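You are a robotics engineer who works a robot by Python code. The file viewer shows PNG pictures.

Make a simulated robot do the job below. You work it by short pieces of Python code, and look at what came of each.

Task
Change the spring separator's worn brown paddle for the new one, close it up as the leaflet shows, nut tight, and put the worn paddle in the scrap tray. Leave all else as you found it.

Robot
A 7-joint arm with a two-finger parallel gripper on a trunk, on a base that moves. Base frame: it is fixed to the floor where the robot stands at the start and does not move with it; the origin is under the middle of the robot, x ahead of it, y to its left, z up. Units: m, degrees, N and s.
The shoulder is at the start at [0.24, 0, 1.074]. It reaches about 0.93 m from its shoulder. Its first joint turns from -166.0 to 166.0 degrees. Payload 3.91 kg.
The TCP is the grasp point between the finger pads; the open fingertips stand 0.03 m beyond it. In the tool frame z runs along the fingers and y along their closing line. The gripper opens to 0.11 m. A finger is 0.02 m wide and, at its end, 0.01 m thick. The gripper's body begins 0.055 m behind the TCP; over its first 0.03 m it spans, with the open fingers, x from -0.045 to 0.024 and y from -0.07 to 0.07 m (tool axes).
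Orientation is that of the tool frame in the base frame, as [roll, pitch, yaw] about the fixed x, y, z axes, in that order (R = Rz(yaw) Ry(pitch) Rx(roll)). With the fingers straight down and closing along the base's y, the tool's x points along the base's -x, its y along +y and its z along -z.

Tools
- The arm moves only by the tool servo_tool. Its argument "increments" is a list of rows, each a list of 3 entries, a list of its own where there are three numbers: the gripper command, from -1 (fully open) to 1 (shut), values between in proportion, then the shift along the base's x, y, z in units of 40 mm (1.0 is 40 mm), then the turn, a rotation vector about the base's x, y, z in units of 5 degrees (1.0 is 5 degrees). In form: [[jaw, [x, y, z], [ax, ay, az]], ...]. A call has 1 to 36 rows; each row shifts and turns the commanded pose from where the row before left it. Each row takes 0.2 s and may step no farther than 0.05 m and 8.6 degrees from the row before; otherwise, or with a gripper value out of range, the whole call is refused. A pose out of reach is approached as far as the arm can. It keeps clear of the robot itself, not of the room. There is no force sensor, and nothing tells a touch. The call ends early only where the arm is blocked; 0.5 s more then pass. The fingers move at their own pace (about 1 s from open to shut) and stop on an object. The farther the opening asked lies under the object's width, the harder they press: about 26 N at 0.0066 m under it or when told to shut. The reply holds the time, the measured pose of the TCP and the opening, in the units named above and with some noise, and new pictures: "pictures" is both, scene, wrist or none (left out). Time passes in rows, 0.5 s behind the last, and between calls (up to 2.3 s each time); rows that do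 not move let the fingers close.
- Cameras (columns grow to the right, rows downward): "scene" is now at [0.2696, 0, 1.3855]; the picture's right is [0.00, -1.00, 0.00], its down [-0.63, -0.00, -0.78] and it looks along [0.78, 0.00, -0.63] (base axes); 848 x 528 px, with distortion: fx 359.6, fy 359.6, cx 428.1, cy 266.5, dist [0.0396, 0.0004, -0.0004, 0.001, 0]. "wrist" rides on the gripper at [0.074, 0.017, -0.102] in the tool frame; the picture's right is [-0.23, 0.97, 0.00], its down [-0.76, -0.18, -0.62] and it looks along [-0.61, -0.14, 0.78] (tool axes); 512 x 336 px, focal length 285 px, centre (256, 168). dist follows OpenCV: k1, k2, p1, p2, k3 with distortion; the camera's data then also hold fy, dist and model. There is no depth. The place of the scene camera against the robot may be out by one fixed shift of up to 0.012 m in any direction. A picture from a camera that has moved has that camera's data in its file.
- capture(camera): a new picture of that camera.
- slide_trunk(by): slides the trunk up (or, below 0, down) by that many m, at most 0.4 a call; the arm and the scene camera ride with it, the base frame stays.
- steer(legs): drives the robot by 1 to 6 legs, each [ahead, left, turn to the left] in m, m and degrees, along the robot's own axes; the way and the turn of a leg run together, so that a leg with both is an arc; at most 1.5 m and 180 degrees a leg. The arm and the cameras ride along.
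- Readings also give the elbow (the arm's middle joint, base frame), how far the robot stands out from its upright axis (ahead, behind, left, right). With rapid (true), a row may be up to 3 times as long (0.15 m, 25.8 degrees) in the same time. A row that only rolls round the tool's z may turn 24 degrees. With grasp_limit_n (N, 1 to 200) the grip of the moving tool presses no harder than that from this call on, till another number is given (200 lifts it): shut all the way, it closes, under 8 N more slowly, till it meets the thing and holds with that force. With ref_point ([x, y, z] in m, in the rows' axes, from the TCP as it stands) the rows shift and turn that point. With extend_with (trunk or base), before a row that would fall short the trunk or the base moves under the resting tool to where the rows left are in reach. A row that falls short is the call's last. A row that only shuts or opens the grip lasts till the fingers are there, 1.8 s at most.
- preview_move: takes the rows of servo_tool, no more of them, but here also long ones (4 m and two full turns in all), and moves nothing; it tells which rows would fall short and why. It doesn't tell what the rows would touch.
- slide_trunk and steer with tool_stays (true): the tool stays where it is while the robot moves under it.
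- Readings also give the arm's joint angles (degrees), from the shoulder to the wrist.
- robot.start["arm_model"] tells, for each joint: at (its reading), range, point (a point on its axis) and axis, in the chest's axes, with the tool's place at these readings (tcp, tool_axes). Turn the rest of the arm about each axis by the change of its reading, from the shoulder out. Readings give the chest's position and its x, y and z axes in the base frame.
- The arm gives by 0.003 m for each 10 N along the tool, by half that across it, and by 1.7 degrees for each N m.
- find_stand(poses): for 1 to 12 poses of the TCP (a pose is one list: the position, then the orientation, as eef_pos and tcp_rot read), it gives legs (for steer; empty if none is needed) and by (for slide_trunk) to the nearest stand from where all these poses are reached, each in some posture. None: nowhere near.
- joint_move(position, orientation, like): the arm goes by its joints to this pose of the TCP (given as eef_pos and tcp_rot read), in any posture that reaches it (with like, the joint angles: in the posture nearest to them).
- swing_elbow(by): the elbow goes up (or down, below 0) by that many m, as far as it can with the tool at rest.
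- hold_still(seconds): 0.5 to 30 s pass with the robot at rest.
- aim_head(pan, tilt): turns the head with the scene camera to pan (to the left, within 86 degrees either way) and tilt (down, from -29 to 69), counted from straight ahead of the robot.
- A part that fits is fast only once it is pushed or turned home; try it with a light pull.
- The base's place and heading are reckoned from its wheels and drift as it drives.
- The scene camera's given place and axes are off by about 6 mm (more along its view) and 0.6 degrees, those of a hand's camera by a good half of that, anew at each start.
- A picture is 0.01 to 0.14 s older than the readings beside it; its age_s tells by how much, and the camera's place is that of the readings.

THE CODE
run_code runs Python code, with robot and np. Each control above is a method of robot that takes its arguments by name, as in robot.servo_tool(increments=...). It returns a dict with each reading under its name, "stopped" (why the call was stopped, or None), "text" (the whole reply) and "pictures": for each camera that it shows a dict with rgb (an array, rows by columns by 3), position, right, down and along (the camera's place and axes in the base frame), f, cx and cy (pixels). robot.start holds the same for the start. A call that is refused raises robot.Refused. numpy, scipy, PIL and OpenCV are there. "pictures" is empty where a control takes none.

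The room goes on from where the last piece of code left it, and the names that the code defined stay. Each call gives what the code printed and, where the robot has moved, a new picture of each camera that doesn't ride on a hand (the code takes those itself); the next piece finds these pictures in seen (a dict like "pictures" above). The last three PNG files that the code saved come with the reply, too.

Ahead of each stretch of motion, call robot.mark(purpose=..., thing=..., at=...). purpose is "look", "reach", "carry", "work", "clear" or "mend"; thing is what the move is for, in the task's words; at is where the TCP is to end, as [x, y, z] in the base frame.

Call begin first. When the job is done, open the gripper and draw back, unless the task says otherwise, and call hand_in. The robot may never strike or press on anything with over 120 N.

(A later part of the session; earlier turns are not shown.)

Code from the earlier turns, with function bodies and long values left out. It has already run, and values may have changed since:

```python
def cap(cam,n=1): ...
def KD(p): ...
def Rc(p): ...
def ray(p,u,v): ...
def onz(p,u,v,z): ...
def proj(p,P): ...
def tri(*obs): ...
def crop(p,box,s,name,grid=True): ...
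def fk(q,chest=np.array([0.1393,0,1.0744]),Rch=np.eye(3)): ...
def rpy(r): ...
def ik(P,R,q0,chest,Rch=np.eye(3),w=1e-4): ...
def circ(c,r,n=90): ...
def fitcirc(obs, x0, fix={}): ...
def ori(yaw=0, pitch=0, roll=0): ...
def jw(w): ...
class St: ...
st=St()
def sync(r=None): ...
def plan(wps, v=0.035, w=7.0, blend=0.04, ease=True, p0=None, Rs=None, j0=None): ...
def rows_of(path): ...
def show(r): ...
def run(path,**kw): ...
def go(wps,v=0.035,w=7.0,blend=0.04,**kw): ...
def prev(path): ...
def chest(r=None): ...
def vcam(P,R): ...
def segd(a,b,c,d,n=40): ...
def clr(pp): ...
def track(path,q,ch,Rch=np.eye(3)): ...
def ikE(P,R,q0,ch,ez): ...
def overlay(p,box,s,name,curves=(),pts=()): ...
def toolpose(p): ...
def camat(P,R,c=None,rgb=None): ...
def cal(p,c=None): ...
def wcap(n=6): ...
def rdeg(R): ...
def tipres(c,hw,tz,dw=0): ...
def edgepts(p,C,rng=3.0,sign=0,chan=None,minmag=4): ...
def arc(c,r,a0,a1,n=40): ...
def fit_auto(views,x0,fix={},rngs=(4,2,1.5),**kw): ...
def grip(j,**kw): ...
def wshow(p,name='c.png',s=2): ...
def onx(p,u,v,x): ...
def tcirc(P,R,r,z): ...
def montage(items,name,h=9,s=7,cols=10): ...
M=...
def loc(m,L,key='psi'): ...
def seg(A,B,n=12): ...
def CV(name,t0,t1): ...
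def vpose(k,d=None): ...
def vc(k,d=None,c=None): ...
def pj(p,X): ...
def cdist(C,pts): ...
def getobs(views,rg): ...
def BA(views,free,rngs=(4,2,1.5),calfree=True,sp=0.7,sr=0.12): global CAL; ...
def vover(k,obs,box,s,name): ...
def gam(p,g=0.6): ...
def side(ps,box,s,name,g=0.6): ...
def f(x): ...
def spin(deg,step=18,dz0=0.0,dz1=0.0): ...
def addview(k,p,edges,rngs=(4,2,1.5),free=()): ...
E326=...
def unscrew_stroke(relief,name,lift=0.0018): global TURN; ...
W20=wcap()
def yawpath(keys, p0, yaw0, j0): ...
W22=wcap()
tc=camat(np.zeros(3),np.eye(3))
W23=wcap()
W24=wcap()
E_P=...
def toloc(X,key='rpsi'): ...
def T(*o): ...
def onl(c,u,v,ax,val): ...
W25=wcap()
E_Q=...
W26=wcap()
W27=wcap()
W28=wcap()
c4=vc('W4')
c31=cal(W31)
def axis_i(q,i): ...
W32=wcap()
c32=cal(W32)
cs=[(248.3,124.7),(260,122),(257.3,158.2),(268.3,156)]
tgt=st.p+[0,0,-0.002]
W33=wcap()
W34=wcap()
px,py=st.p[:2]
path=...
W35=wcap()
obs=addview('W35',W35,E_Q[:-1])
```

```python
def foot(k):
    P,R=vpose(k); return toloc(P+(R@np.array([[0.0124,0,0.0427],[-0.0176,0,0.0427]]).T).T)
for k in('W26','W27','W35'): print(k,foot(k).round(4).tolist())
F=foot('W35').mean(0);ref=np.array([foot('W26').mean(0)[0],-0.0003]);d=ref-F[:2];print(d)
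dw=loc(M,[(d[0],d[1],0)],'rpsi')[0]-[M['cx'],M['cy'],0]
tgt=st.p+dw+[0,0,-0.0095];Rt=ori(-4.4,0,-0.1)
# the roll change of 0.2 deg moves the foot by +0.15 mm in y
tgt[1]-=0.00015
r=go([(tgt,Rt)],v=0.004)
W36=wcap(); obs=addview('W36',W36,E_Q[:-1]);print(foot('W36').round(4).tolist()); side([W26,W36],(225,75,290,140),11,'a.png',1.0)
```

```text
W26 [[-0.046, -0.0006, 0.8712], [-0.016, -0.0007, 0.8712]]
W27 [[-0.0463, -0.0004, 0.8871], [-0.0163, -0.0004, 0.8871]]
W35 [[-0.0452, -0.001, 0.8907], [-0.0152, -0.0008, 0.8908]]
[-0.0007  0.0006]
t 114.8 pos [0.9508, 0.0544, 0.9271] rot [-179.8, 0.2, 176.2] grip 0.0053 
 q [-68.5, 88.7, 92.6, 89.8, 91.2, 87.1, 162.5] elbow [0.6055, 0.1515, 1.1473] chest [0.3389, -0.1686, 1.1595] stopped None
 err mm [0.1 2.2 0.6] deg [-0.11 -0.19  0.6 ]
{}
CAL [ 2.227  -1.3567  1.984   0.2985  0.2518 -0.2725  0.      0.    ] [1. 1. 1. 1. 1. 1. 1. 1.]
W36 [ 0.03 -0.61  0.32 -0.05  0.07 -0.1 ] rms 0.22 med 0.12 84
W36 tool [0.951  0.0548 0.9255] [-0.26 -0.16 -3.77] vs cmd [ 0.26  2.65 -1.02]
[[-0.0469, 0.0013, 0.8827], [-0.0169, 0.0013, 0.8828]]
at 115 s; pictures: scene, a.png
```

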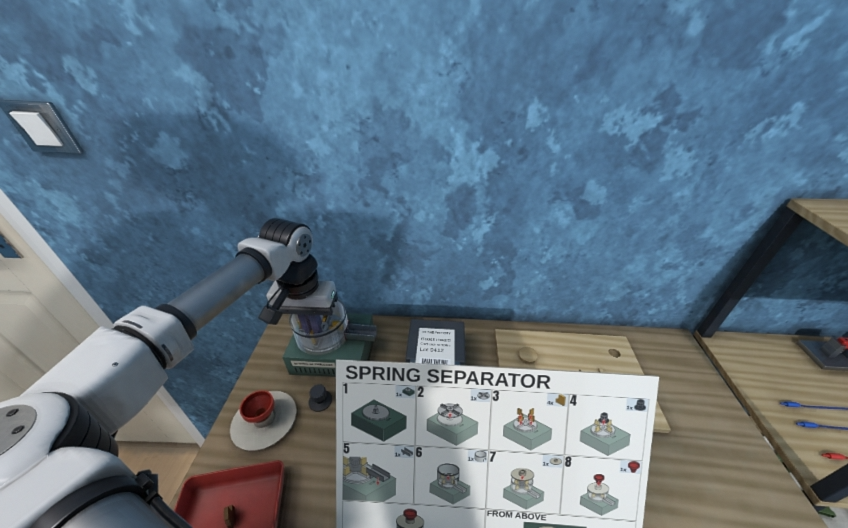

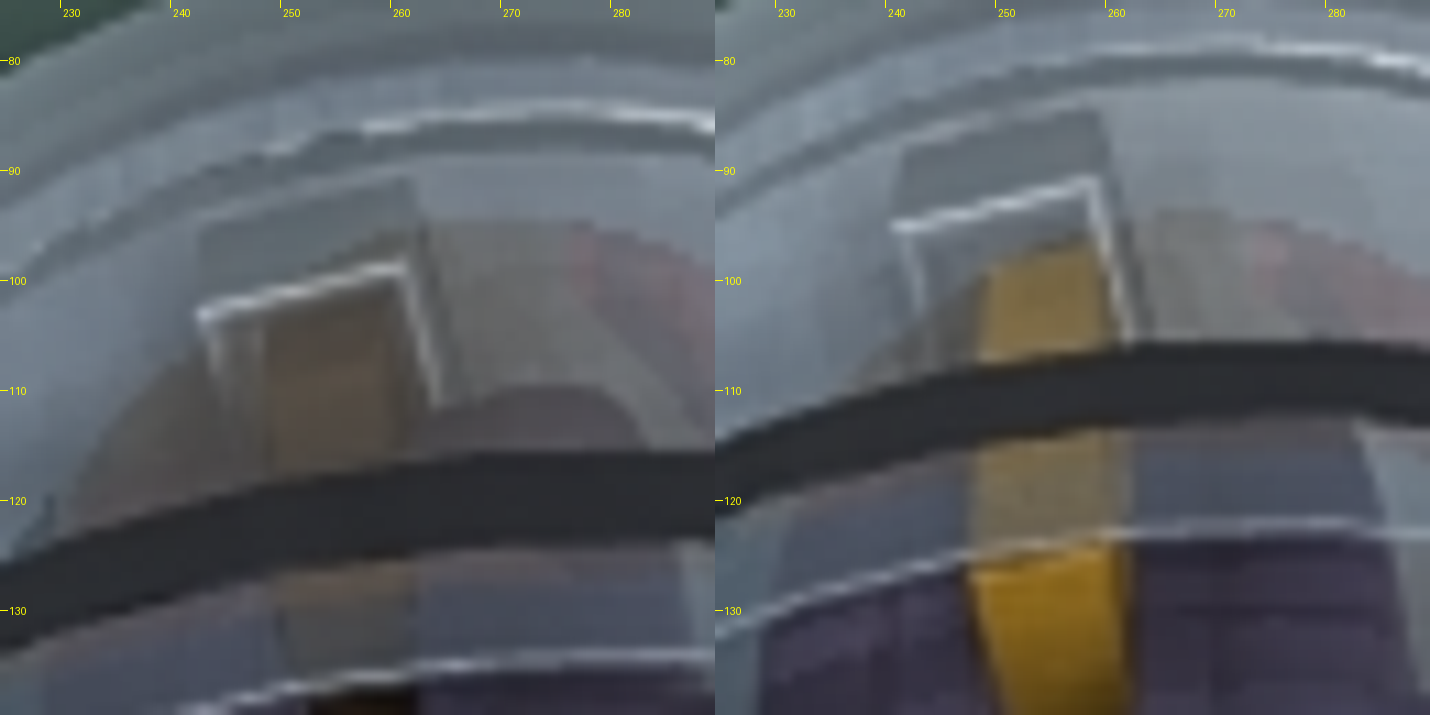

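```python
for k,uvs in dict(W36=[(241,95),(259,90.8)],W26=[(242.8,103.1),(261.3,98.6)],W27=[(244.3,90.3),(261.7,86.5)],W35=[(245.7,85.6),(262.7,81.8)]).items():
    print(k,[onl(vc(k),*uv,2,0.878).tolist() for uv in uvs])
F=foot('W36').mean(0);ref=np.array([-0.0310,-0.0002]);d=ref-F[:2];print(d)
dw=loc(M,[(d[0],d[1],0)],'rpsi')[0]-[M['cx'],M['cy'],0]
r=run([(st.p+dw+[0,0,-0.001],st.R,1.0),(st.p+dw+[0,0,-0.0028],st.R,1.0)])
W37=wcap(); obs=addview('W37',W37,E_Q[:-1]);print(foot('W37').round(4).tolist()); side([W26,W37],(225,75,290,140),11,'a.png',1.0)
```

```text
W36 [[-0.0479, -0.0062, 0.878], [-0.0481, 0.004, 0.878]]
W26 [[-0.0474, -0.0065, 0.878], [-0.0477, 0.0034, 0.878]]
W27 [[-0.0478, -0.0061, 0.878], [-0.0478, 0.0039, 0.878]]
W35 [[-0.0477, -0.0058, 0.878], [-0.0478, 0.0041, 0.878]]
[ 0.0009 -0.0015]
t 115.5 pos [0.9521, 0.0535, 0.9231] rot [179.8, 0.2, 176.2] grip 0.0053 
 q [-68.3, 88.6, 93.0, 89.9, 91.7, 86.9, 162.1] elbow [0.606, 0.1519, 1.1472] chest [0.3389, -0.1686, 1.1595] stopped None
 err mm [ 0.6  2.9 -0.6] deg [ 0.28 -0.22  0.6 ]
{}
CAL [ 2.227  -1.3567  1.984   0.2985  0.2518 -0.2725  0.      0.    ] [1. 1. 1. 1. 1. 1. 1. 1.]
W37 [ 0.55  0.42  0.34 -0.04  0.04  0.01] rms 0.22 med 0.11 84
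W37 tool [0.9516 0.0531 0.9225] [ 0.24 -0.06 -3.77] vs cmd [ 0.12  2.45 -1.23]
[[-0.0462, -0.0, 0.8798], [-0.0162, -0.0001, 0.8798]]
at 116 s; pictures: scene, a.png
```

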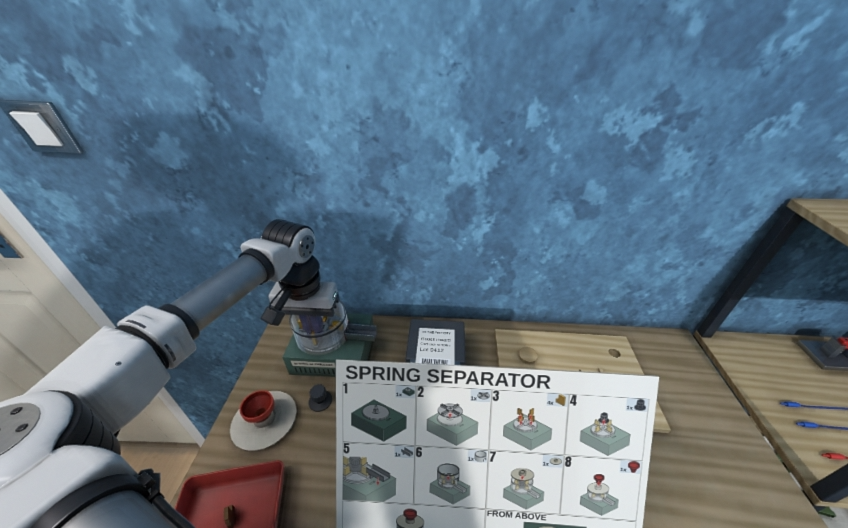

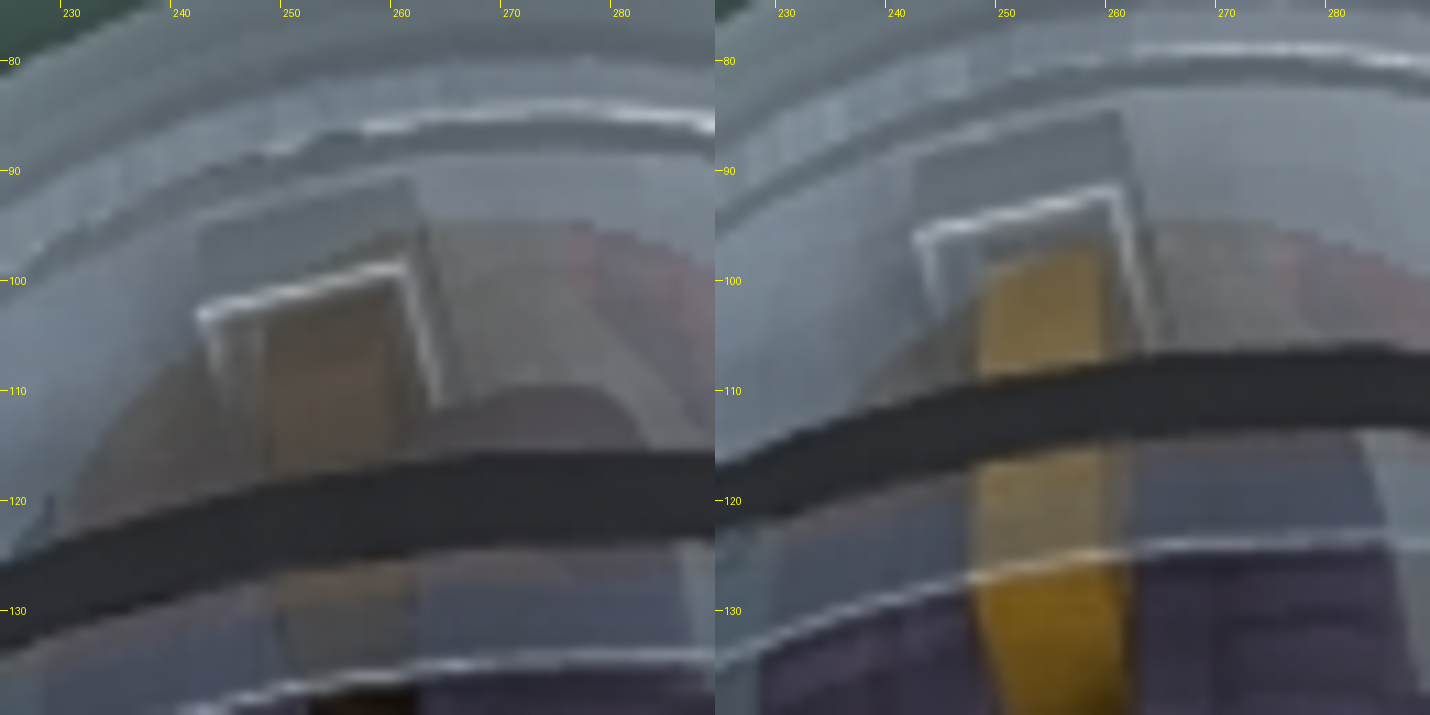

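```python
robot.mark(purpose='work',thing='new paddle',at=[0.952,0.053,0.914])
b=st.p+[0.0002,-0.0006,0]
r=run([(b+[0,0,-d],st.R,1.0) for d in (0.0005,0.002,0.004,0.006,0.008,0.0095,0.0108)])
W38=wcap(); obs=addview('W38',W38,E_Q[:-1]);print(foot('W38').round(4).tolist()); side([W26,W38],(215,65,320,205),7,'a.png',1.0)
```

```text
t 117.2 pos [0.9524, 0.0523, 0.9153] rot [179.7, 0.2, 176.2] grip 0.0053 
 q [-68.2, 88.0, 93.7, 89.8, 92.4, 86.2, 161.9] elbow [0.6009, 0.1532, 1.1434] chest [0.3387, -0.1686, 1.1596] stopped None
 err mm [0.7 2.3 2.4] deg [ 0.38 -0.23  0.6 ]
{}
CAL [ 2.227  -1.3567  1.984   0.2985  0.2518 -0.2725  0.      0.    ] [1. 1. 1. 1. 1. 1. 1. 1.]
W38 [ 0.34  0.66  0.13 -0.07  0.05  0.02] rms 0.25 med 0.13 85
W38 tool [0.9517 0.0526 0.9136] [ 0.27 -0.16 -3.72] vs cmd [-0.08  2.53  0.69]
[[-0.0461, -0.0005, 0.8709], [-0.0161, -0.0005, 0.8709]]
at 117 s; pictures: scene, a.png
```

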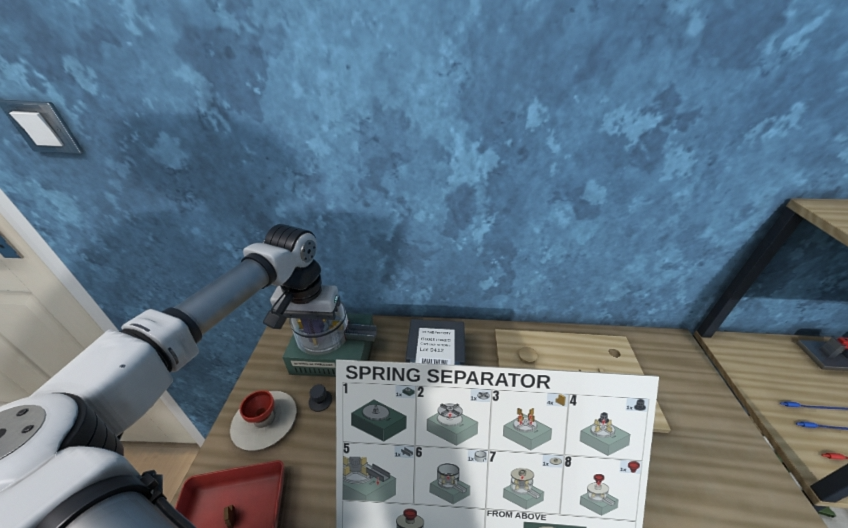

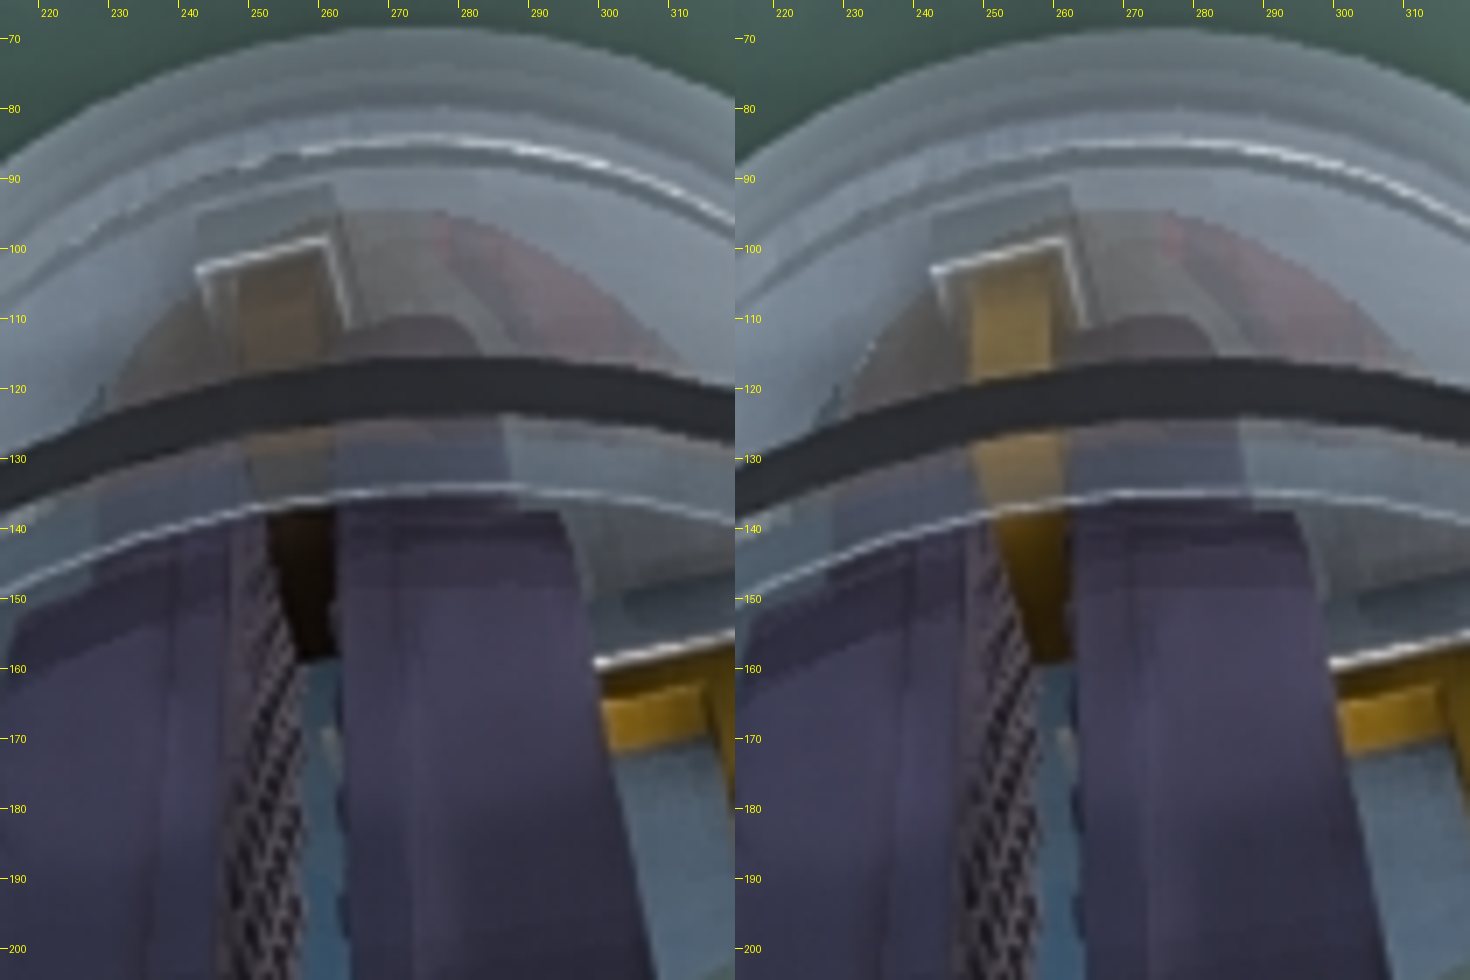

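```python
b=st.p.copy();print(b)
def atz(z): return (np.array([st.p[0],st.p[1],z]),st.R,st.j)
r=run([atz(0.9115),atz(0.910)])
W39=wcap(); obs=addview('W39',W39,E_Q[:-1]);print(foot('W39').round(4).tolist())
r=run([atz(0.9125),atz(0.9145),atz(0.9157)])
W40=wcap(); obs=addview('W40',W40,E_Q[:-1]);print(foot('W40').round(4).tolist()); side([W39,W40],(215,65,320,205),7,'a.png',1.0)
```

```text
[0.9517 0.05   0.9129]
t 117.7 pos [0.9522, 0.0524, 0.9152] rot [179.7, 0.4, 176.2] grip 0.0053 
 q [-68.2, 87.9, 93.8, 89.9, 92.5, 86.0, 162.0] elbow [0.602, 0.1544, 1.1431] chest [0.3373, -0.17, 1.1602] stopped None
 err mm [0.5 2.4 5.2] deg [ 0.37 -0.43  0.6 ]
{}
CAL [ 2.227  -1.3567  1.984   0.2985  0.2518 -0.2725  0.      0.    ] [1. 1. 1. 1. 1. 1. 1. 1.]
W39 [-0.73  0.71 -0.54 -0.03  0.1   0.04] rms 0.25 med 0.13 85
W39 tool [0.9515 0.0525 0.9135] [ 0.3  -0.36 -3.76] vs cmd [-0.24  2.48  3.53]
[[-0.0461, -0.0005, 0.8708], [-0.0161, -0.0006, 0.8709]]
t 118.6 pos [0.9527, 0.0523, 0.9151] rot [179.7, 0.1, 176.2] grip 0.0053 
 q [-68.1, 88.2, 93.7, 89.9, 92.2, 86.3, 161.7] elbow [0.6026, 0.1523, 1.1421] chest [0.3385, -0.1685, 1.1582] stopped None
 err mm [ 1.   2.3 -0.6] deg [ 0.39 -0.13  0.6 ]
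{}
CAL [ 2.227  -1.3567  1.984   0.2985  0.2518 -0.2725  0.      0.    ] [1. 1. 1. 1. 1. 1. 1. 1.]
W40 [ 0.02 -0.27 -0.48 -0.05  0.1   0.01] rms 0.22 med 0.13 85
W40 tool [0.9518 0.0523 0.915 ] [ 0.37 -0.07 -3.64] vs cmd [ 0.05  2.29 -0.72]
[[-0.046, -0.0007, 0.8723], [-0.016, -0.0007, 0.8723]]
at 119 s; pictures: scene, a.png
```

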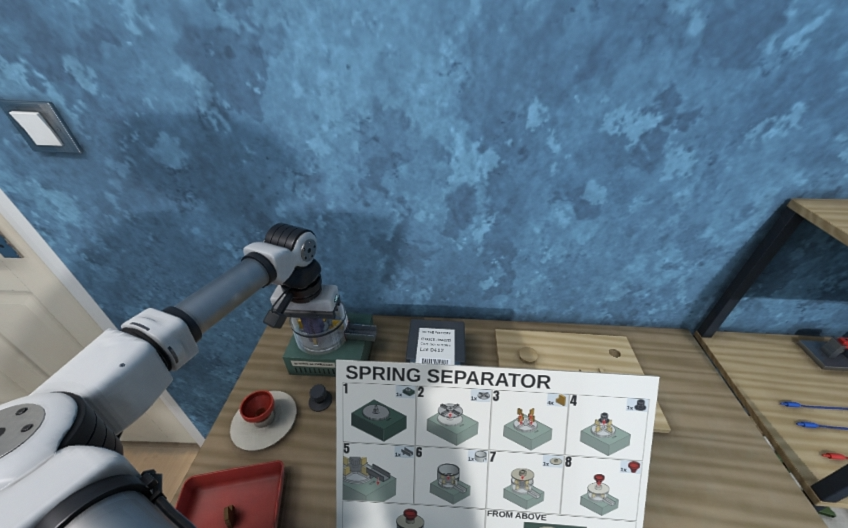

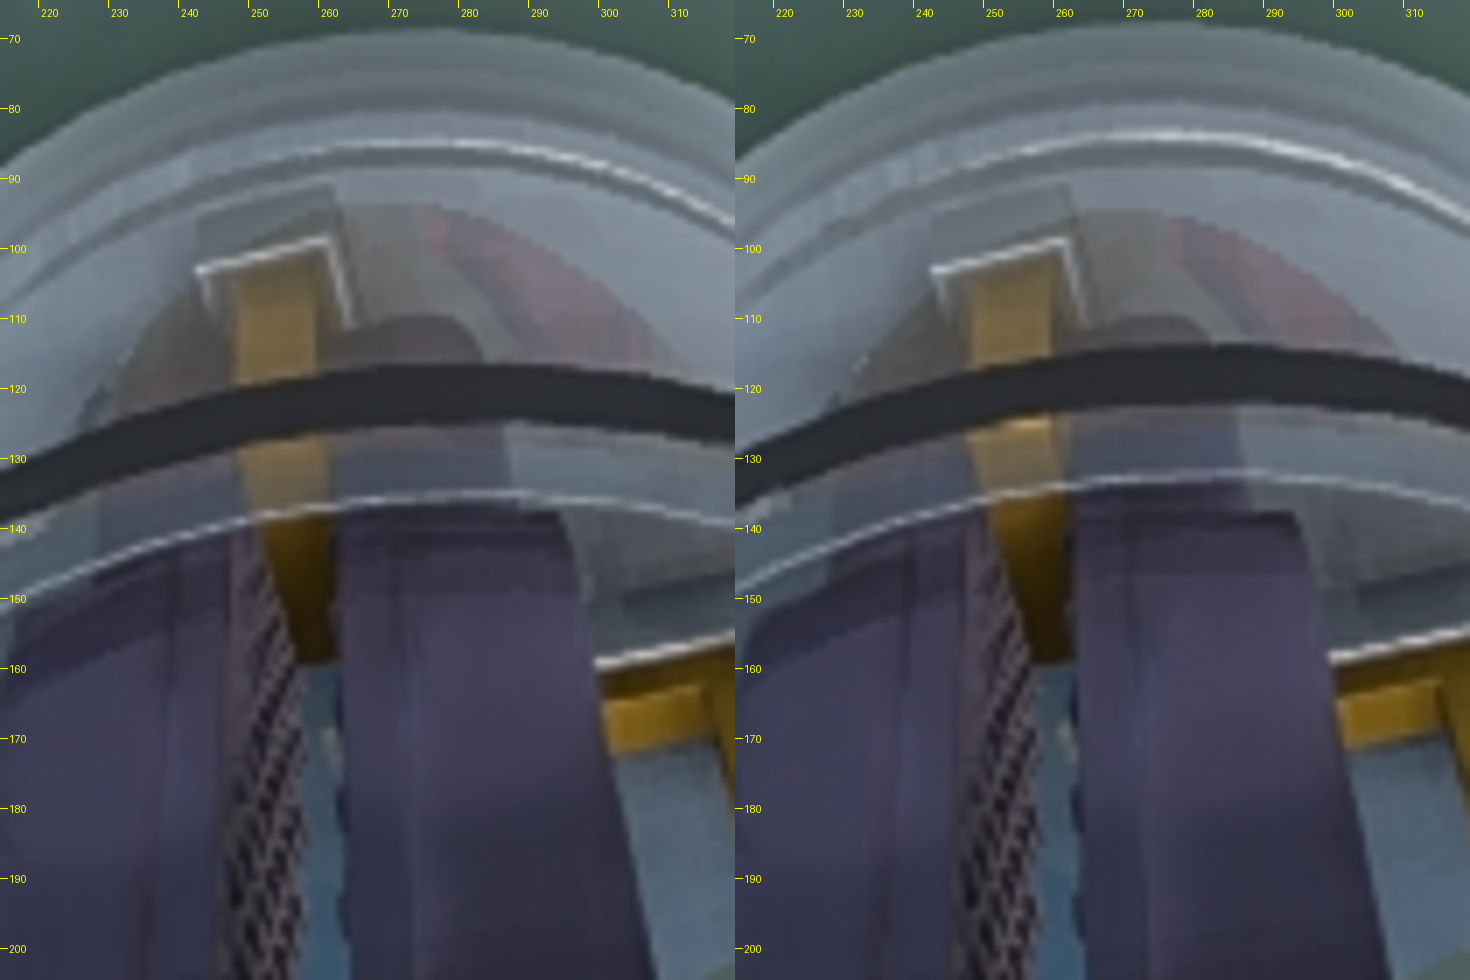

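```python
r=run([atz(0.9135),atz(0.9115),atz(0.910)])
W41=wcap(); obs=addview('W41',W41,E_Q[:-1]);print(foot('W41').round(4).tolist())
robot.mark(purpose='clear',thing='new paddle',at=[0.952,0.053,0.97])
r=run([atz(0.9125),atz(0.9142),(np.array([st.p[0],st.p[1],0.9142]),st.R,jw(0.016))])
W42=wcap(); obs=addview('W42',W42,E_Q[:-1]); side([W41,W42,W25],(220,75,360,205),4,'a.png',1.0)
```

```text
t 119.4 pos [0.9522, 0.0516, 0.9131] rot [179.5, 0.5, 176.4] grip 0.0053 
 q [-68.2, 88.0, 93.9, 89.9, 92.5, 85.9, 161.8] elbow [0.6039, 0.1502, 1.142] chest [0.3374, -0.1695, 1.159] stopped None
 err mm [0.5 1.6 3.1] deg [ 0.56 -0.54  0.8 ]
{}
CAL [ 2.227  -1.3567  1.984   0.2985  0.2518 -0.2725  0.      0.    ] [1. 1. 1. 1. 1. 1. 1. 1.]
W41 [-0.72  0.44 -1.01 -0.01  0.09 -0.04] rms 0.24 med 0.12 85
W41 tool [0.9517 0.0524 0.9134] [ 0.42 -0.3  -3.67] vs cmd [-0.06  2.31  3.45]
[[-0.046, -0.0006, 0.8707], [-0.016, -0.0006, 0.8708]]
t 120.6 pos [0.9523, 0.0509, 0.914] rot [179.8, 0.0, 175.9] grip 0.0161 
 q [-68.0, 88.1, 93.8, 89.8, 92.1, 86.2, 162.0] elbow [0.6064, 0.1522, 1.1428] chest [0.338, -0.1686, 1.1593] stopped None
 err mm [ 0.6  0.9 -0.2] deg [ 0.3  -0.02  0.3 ]
{}
CAL [ 2.227  -1.3567  1.984   0.2985  0.2518 -0.2725  0.      0.    ] [1. 1. 1. 1. 1. 1. 1. 1.]
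W42 [ 1.01  2.12  0.64 -0.04  0.05  0.06] rms 0.24 med 0.13 85
W42 tool [0.9519 0.0513 0.9136] [ 0.15  0.04 -3.97] vs cmd [ 0.22  1.29 -0.61]
at 121 s; pictures: scene, a.png
```

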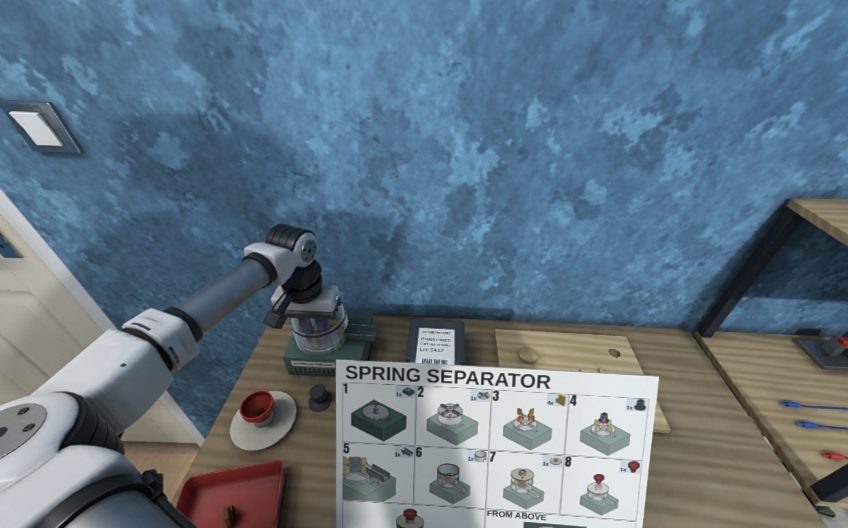

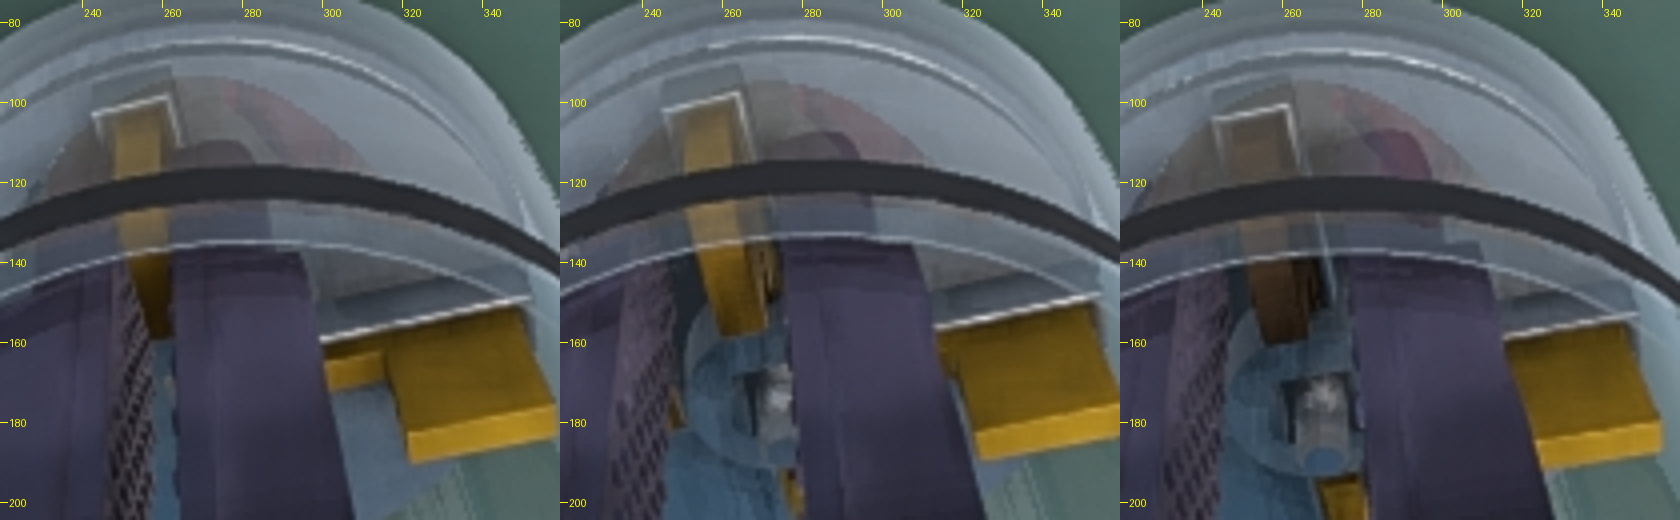

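```python
r=go([((st.p[0],st.p[1]+0.0008,0.972),ori(-3.7),jw(0.017))],v=0.022)
W43=wcap(); obs=addview('W43',W43,E_P[:6]); side([W24,W43],(190,50,350,200),5,'a.png',1.0)
def model_curves(): return [CV(f'P{k}{s}',0,1)(M,4) for k in range(4) for s in 'abio']
overlay(vc('W43'),(190,50,350,200),7,'b.png',model_curves())
```

```text
t 122.0 pos [0.9522, 0.0533, 0.9721] rot [179.8, 0.0, 176.6] grip 0.0161 
 q [-68.2, 91.8, 89.1, 89.8, 88.4, 90.9, 161.8] elbow [0.6038, 0.152, 1.1709] chest [0.338, -0.1686, 1.1597] stopped None
 err mm [0.5 2.5 0.1] deg [ 0.2  -0.01  0.3 ]
{}
CAL [ 2.227  -1.3567  1.984   0.2985  0.2518 -0.2725  0.      0.    ] [1. 1. 1. 1. 1. 1. 1. 1.]
W43 [-0.65  0.12 -0.57  0.    0.03  0.01] rms 0.21 med 0.14 71
W43 tool [0.9521 0.0532 0.9715] [ 0.14  0.01 -3.48] vs cmd [ 0.38  2.37 -0.49]
at 122 s; pictures: scene, a.png, b.png
```

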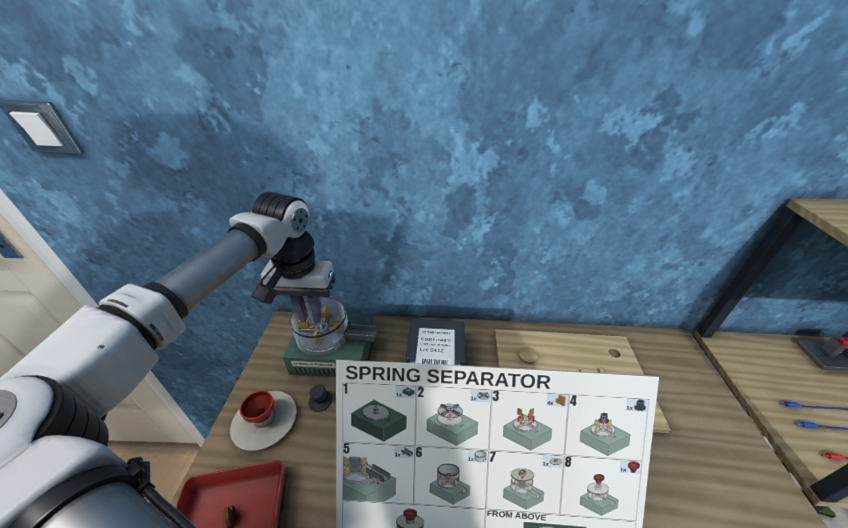

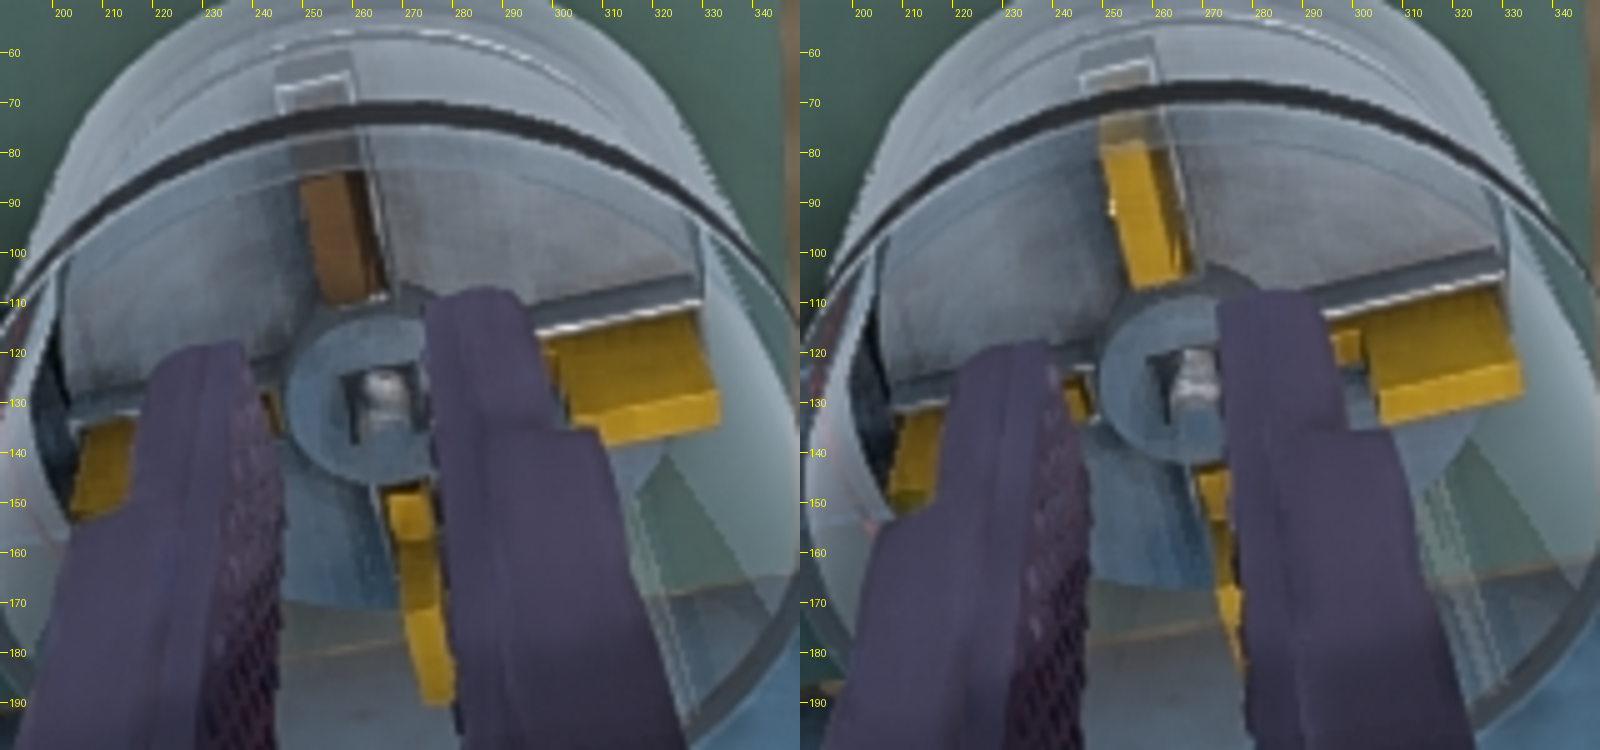

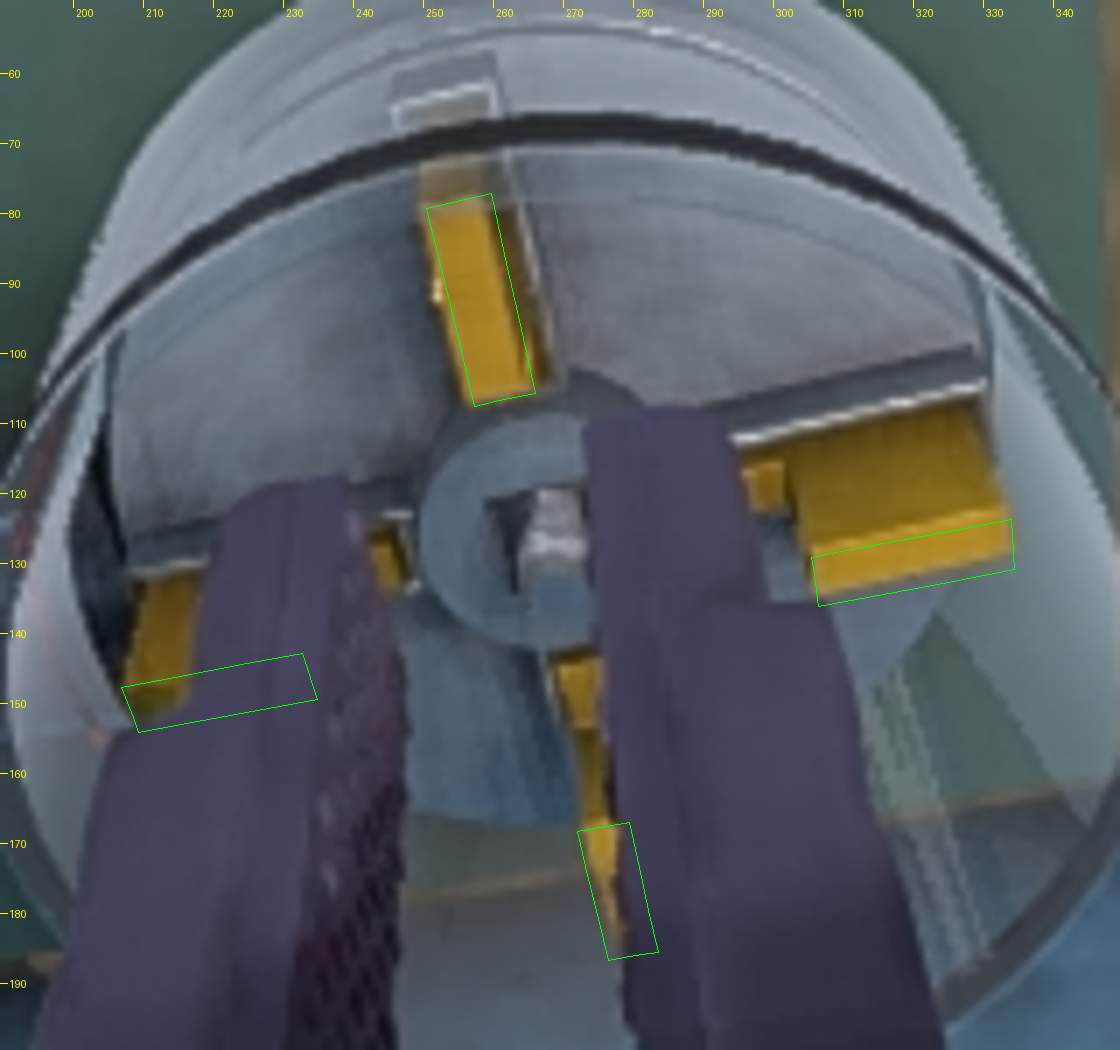

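```python
robot.mark(purpose='reach',thing='nut',at=[0.864,0.04,0.849])
r=go([((0.868,0.0395,0.975),ori(2),jw(0.04)),((0.8635,0.0385,0.9),ori(2),jw(0.044)),((0.8635,0.0385,0.850),ori(2),jw(0.044))],v=0.026,blend=0.025)
W44=wcap(); obs=addview('W44',W44,[('frv',.803,.84),('fb',.036,.06),('flv',.803,.825),('fb',-.04,.01)])
side([W23,W44],(195,60,335,190),5,'a.png',0.8)
def nut_in_hand(p,z0=0.0507):
    c=camat(np.zeros(3),np.eye(3),None,p['rgb'])
    x,e,o=fit_auto([(c,[(-70,95)])],[0,0,z0,M['nr']],{2:z0,3:M['nr']},rngs=(4,2,1.5));return x,e
print([nut_in_hand(p) for p in (W22,W23,W44)])
```

```text
t 124.7 pos [0.8647, 0.0396, 0.8488] rot [180.0, 0.1, -177.3] grip 0.0443 
 q [-80.1, 83.7, 100.3, 107.0, 99.2, 81.9, 149.2] elbow [0.5359, 0.1764, 1.1099] chest [0.3375, -0.1688, 1.1568] stopped None
 err mm [ 1.2  1.1 -1.2] deg [ 0.  -0.1  0.7]
{}
CAL [ 2.227  -1.3567  1.984   0.2985  0.2518 -0.2725  0.      0.    ] [1. 1. 1. 1. 1. 1. 1. 1.]
W44 [-1.27 -0.08 -0.24 -0.01  0.03 -0.02] rms 0.46 med 0.16 41
W44 tool [0.8634 0.0399 0.85  ] [-0.09 -0.06  2.61] vs cmd [-0.09  1.36  0.01]
[(array([-0.    , -0.0004,  0.0507,  0.0228]), 0.3522969611403122), (array([-0.0002, -0.0004,  0.0507,  0.0228]), 0.33668533588222915), (array([ 0.0006, -0.0001,  0.0507,  0.0228]), 0.44348885289822243)]
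at 125 s; pictures: scene, a.png
```

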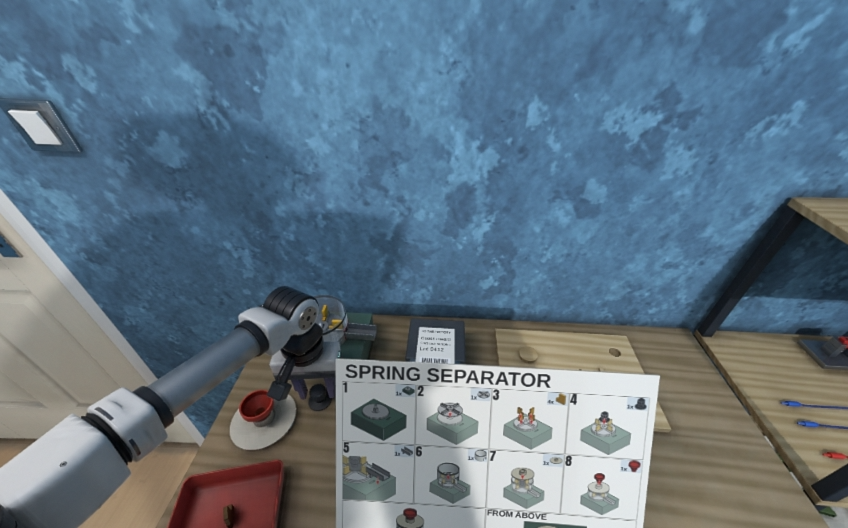

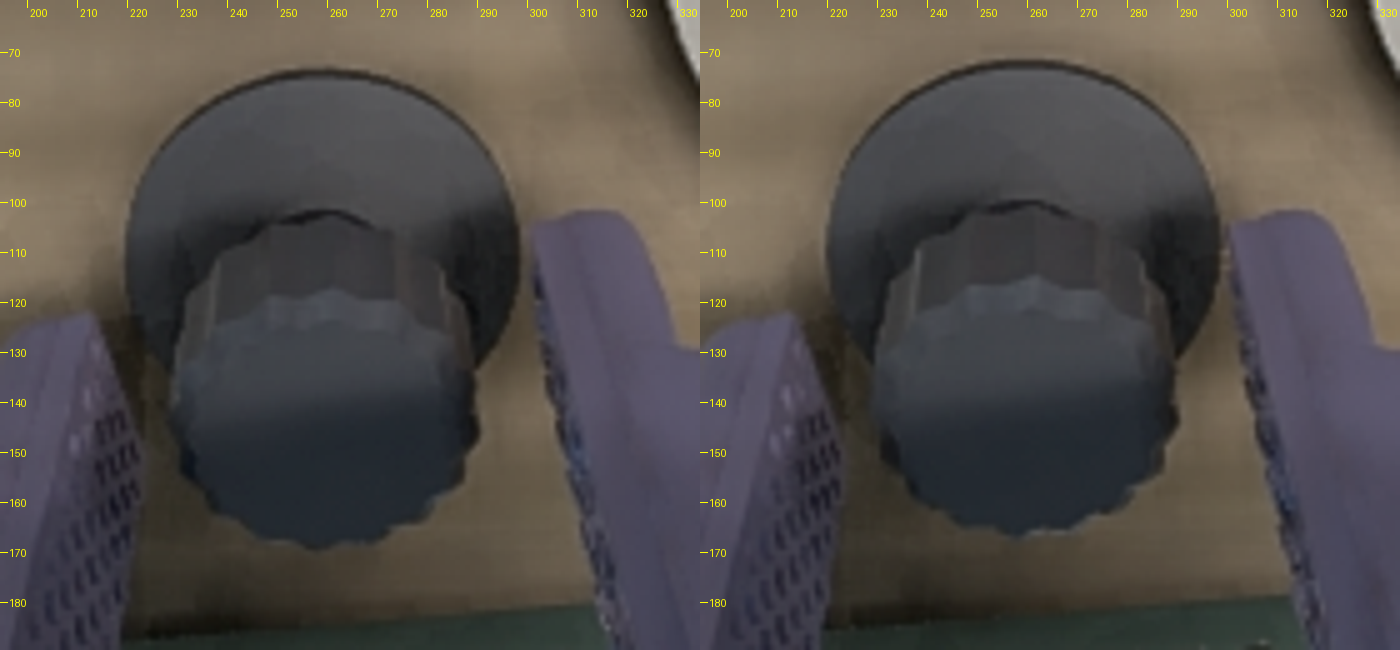

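```python
print('stud top',onl(vc('W43'),269,133.5,0,0),onl(vc('W25'),270.5,189.5,0,0))
tgt=st.p+[0,0,-0.0012]
r=run([(tgt,st.R,jw(0.04)),(tgt,st.R,1.0)])
W45=wcap(); print(nut_in_hand(W45))
robot.mark(purpose='carry',thing='nut',at=[0.9854,0.0511,0.94])
x0,y0=st.p[:2];xn,yn=0.9843,0.0500
path=yawpath([((x0,y0,0.975),2,1,4),((0.895,0.043,0.997),2,1,2),((xn,yn,0.997),325,1,17),((xn,yn,0.954),325,1,4)],st.p,2,1)
r=run(path,rapid=True)
W46=wcap(); obs=addview('W46',W46,E326[:7]+E326[9:]); print(nut_in_hand(W46)); vover('W46',obs,(80,0,420,230),4,'b.png')
def nutaxis(k,nh=(0,-0.0003,0.0507)):
    P,R=vpose(k);X=P+R@np.array(nh);return X,(X[:2]-[M['cx'],M['cy']])*1e3
print(nutaxis('W46'),[nutaxis(k)[1] for k in('W16','W19','U3b','U4b','U5b')])
```

```text
stud top [0.     0.0001 0.8925] [0.     0.0001 0.8936]
t 125.4 pos [0.8648, 0.04, 0.8485] rot [180.0, 0.1, -177.3] grip 0.0281 
 q [-80.1, 83.6, 100.5, 106.9, 99.3, 81.8, 149.2] elbow [0.5359, 0.1764, 1.1099] chest [0.3374, -0.1688, 1.1568] stopped None
 err mm [ 1.3  1.5 -0.3] deg [ 0.  -0.1  0.7]
(array([ 0.0001, -0.0003,  0.0507,  0.0228]), 0.48170039859401426)
t 131.5 pos [0.9857, 0.0514, 0.9544] rot [-179.9, -0.1, 145.3] grip 0.0281 
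 q [-61.8, 101.6, 103.1, 82.1, 76.5, 78.8, -163.0] elbow [0.6379, 0.1248, 1.2213] chest [0.3376, -0.1688, 1.1566] stopped None
 err mm [1.4 1.4 0.4] deg [-0.02  0.14  0.3 ]
{}
CAL [ 2.227  -1.3567  1.984   0.2985  0.2518 -0.2725  0.      0.    ] [1. 1. 1. 1. 1. 1. 1. 1.]
W46 [ 0.94 -0.08 -0.31  0.07  0.32 -0.16] rms 0.49 med 0.2 65
W46 tool [0.986  0.0527 0.9534] [ -0.03   0.34 -34.81] vs cmd [ 1.7   2.74 -0.63]
(array([0.0007, 0.    , 0.0507, 0.0228]), 0.998336341795339)
(array([0.9855, 0.0526, 0.9027]), array([0.099, 1.421])) [array([-0.5266,  0.3824]), array([-0.1999,  0.2415]), array([-0.1729,  0.1045]), array([-0.005, -0.001]), array([-0.0028,  0.6645])]
at 132 s; pictures: scene, b.png
```

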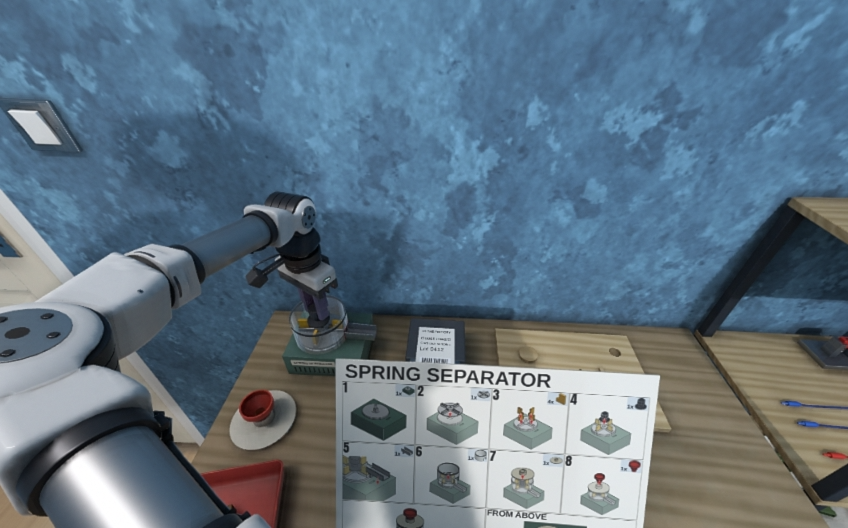

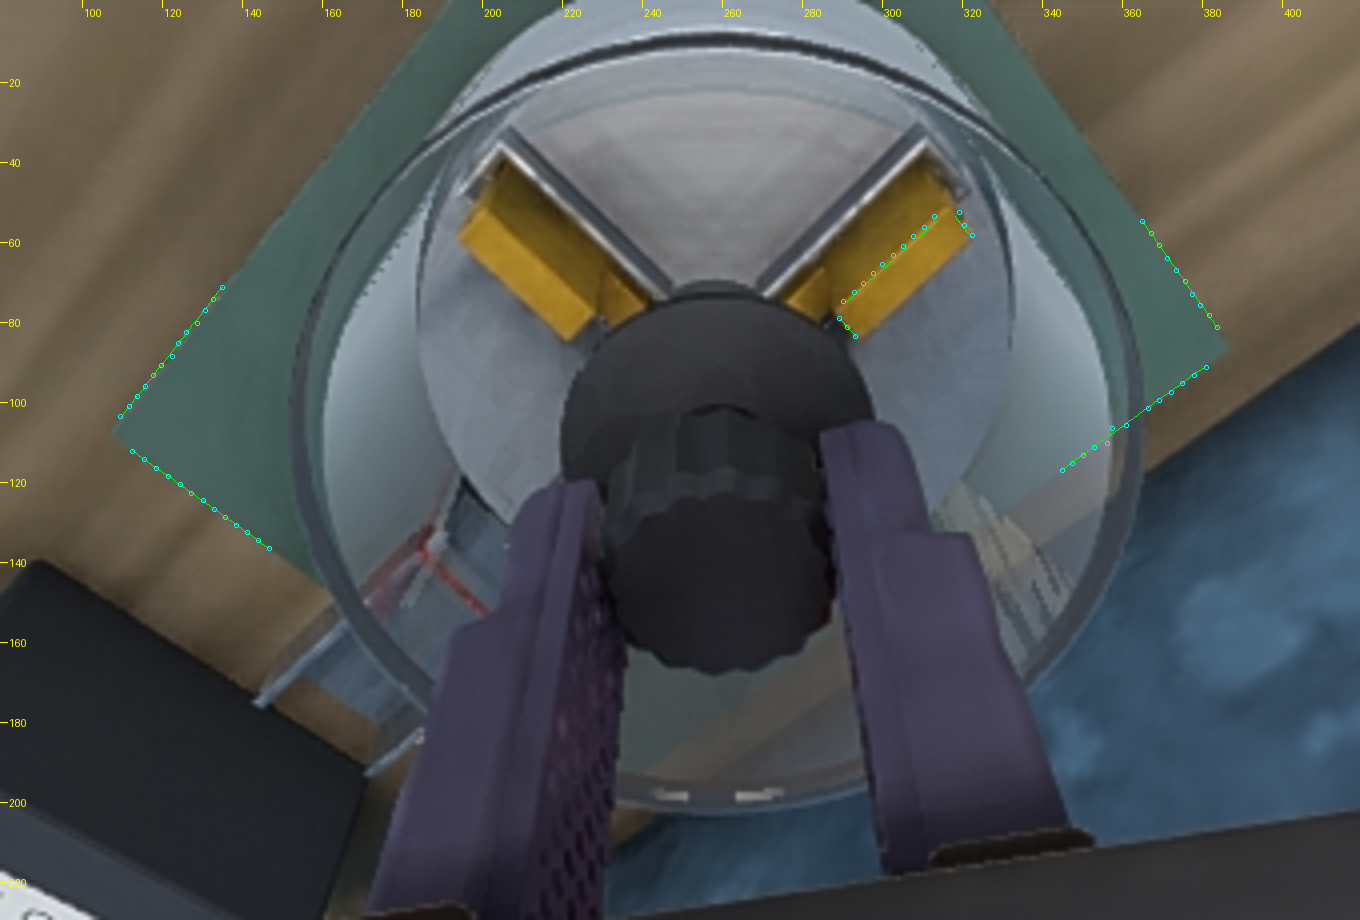

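```python
E326b=[('ft',-.09,-.055),('lt',-.06,-.03),('lt',.035,.06),('bt',.03,.06),('rt',-.06,-.03),('bt',0.0,.03)]
r=go([(st.p+[0,-0.0008,-0.007],)],v=0.004)
W47=wcap(); obs=addview('W47',W47,E326b); print(nutaxis('W47'))
side([W20,W47],(180,20,340,130),5,'a.png',0.8)
```

```text
t 132.6 pos [0.9846, 0.051, 0.9471] rot [-179.9, -0.1, 145.3] grip 0.0281 
 q [-61.7, 101.1, 103.6, 82.2, 76.9, 78.3, -163.2] elbow [0.6355, 0.1283, 1.2152] chest [0.3375, -0.1688, 1.1566] stopped None
 err mm [0.3 1.8 0.1] deg [-0.02  0.14  0.3 ]
{}
CAL [ 2.227  -1.3567  1.984   0.2985  0.2518 -0.2725  0.      0.    ] [1. 1. 1. 1. 1. 1. 1. 1.]
W47 [ 0.36  0.32  0.55 -0.   -0.01  0.02] rms 0.39 med 0.13 61
W47 tool [0.9848 0.0519 0.9465] [  0.11   0.01 -34.68] vs cmd [ 0.5   2.67 -0.54]
(array([0.9847, 0.0517, 0.8958]), array([-0.7961,  0.5852]))
at 133 s; pictures: scene, a.png
```

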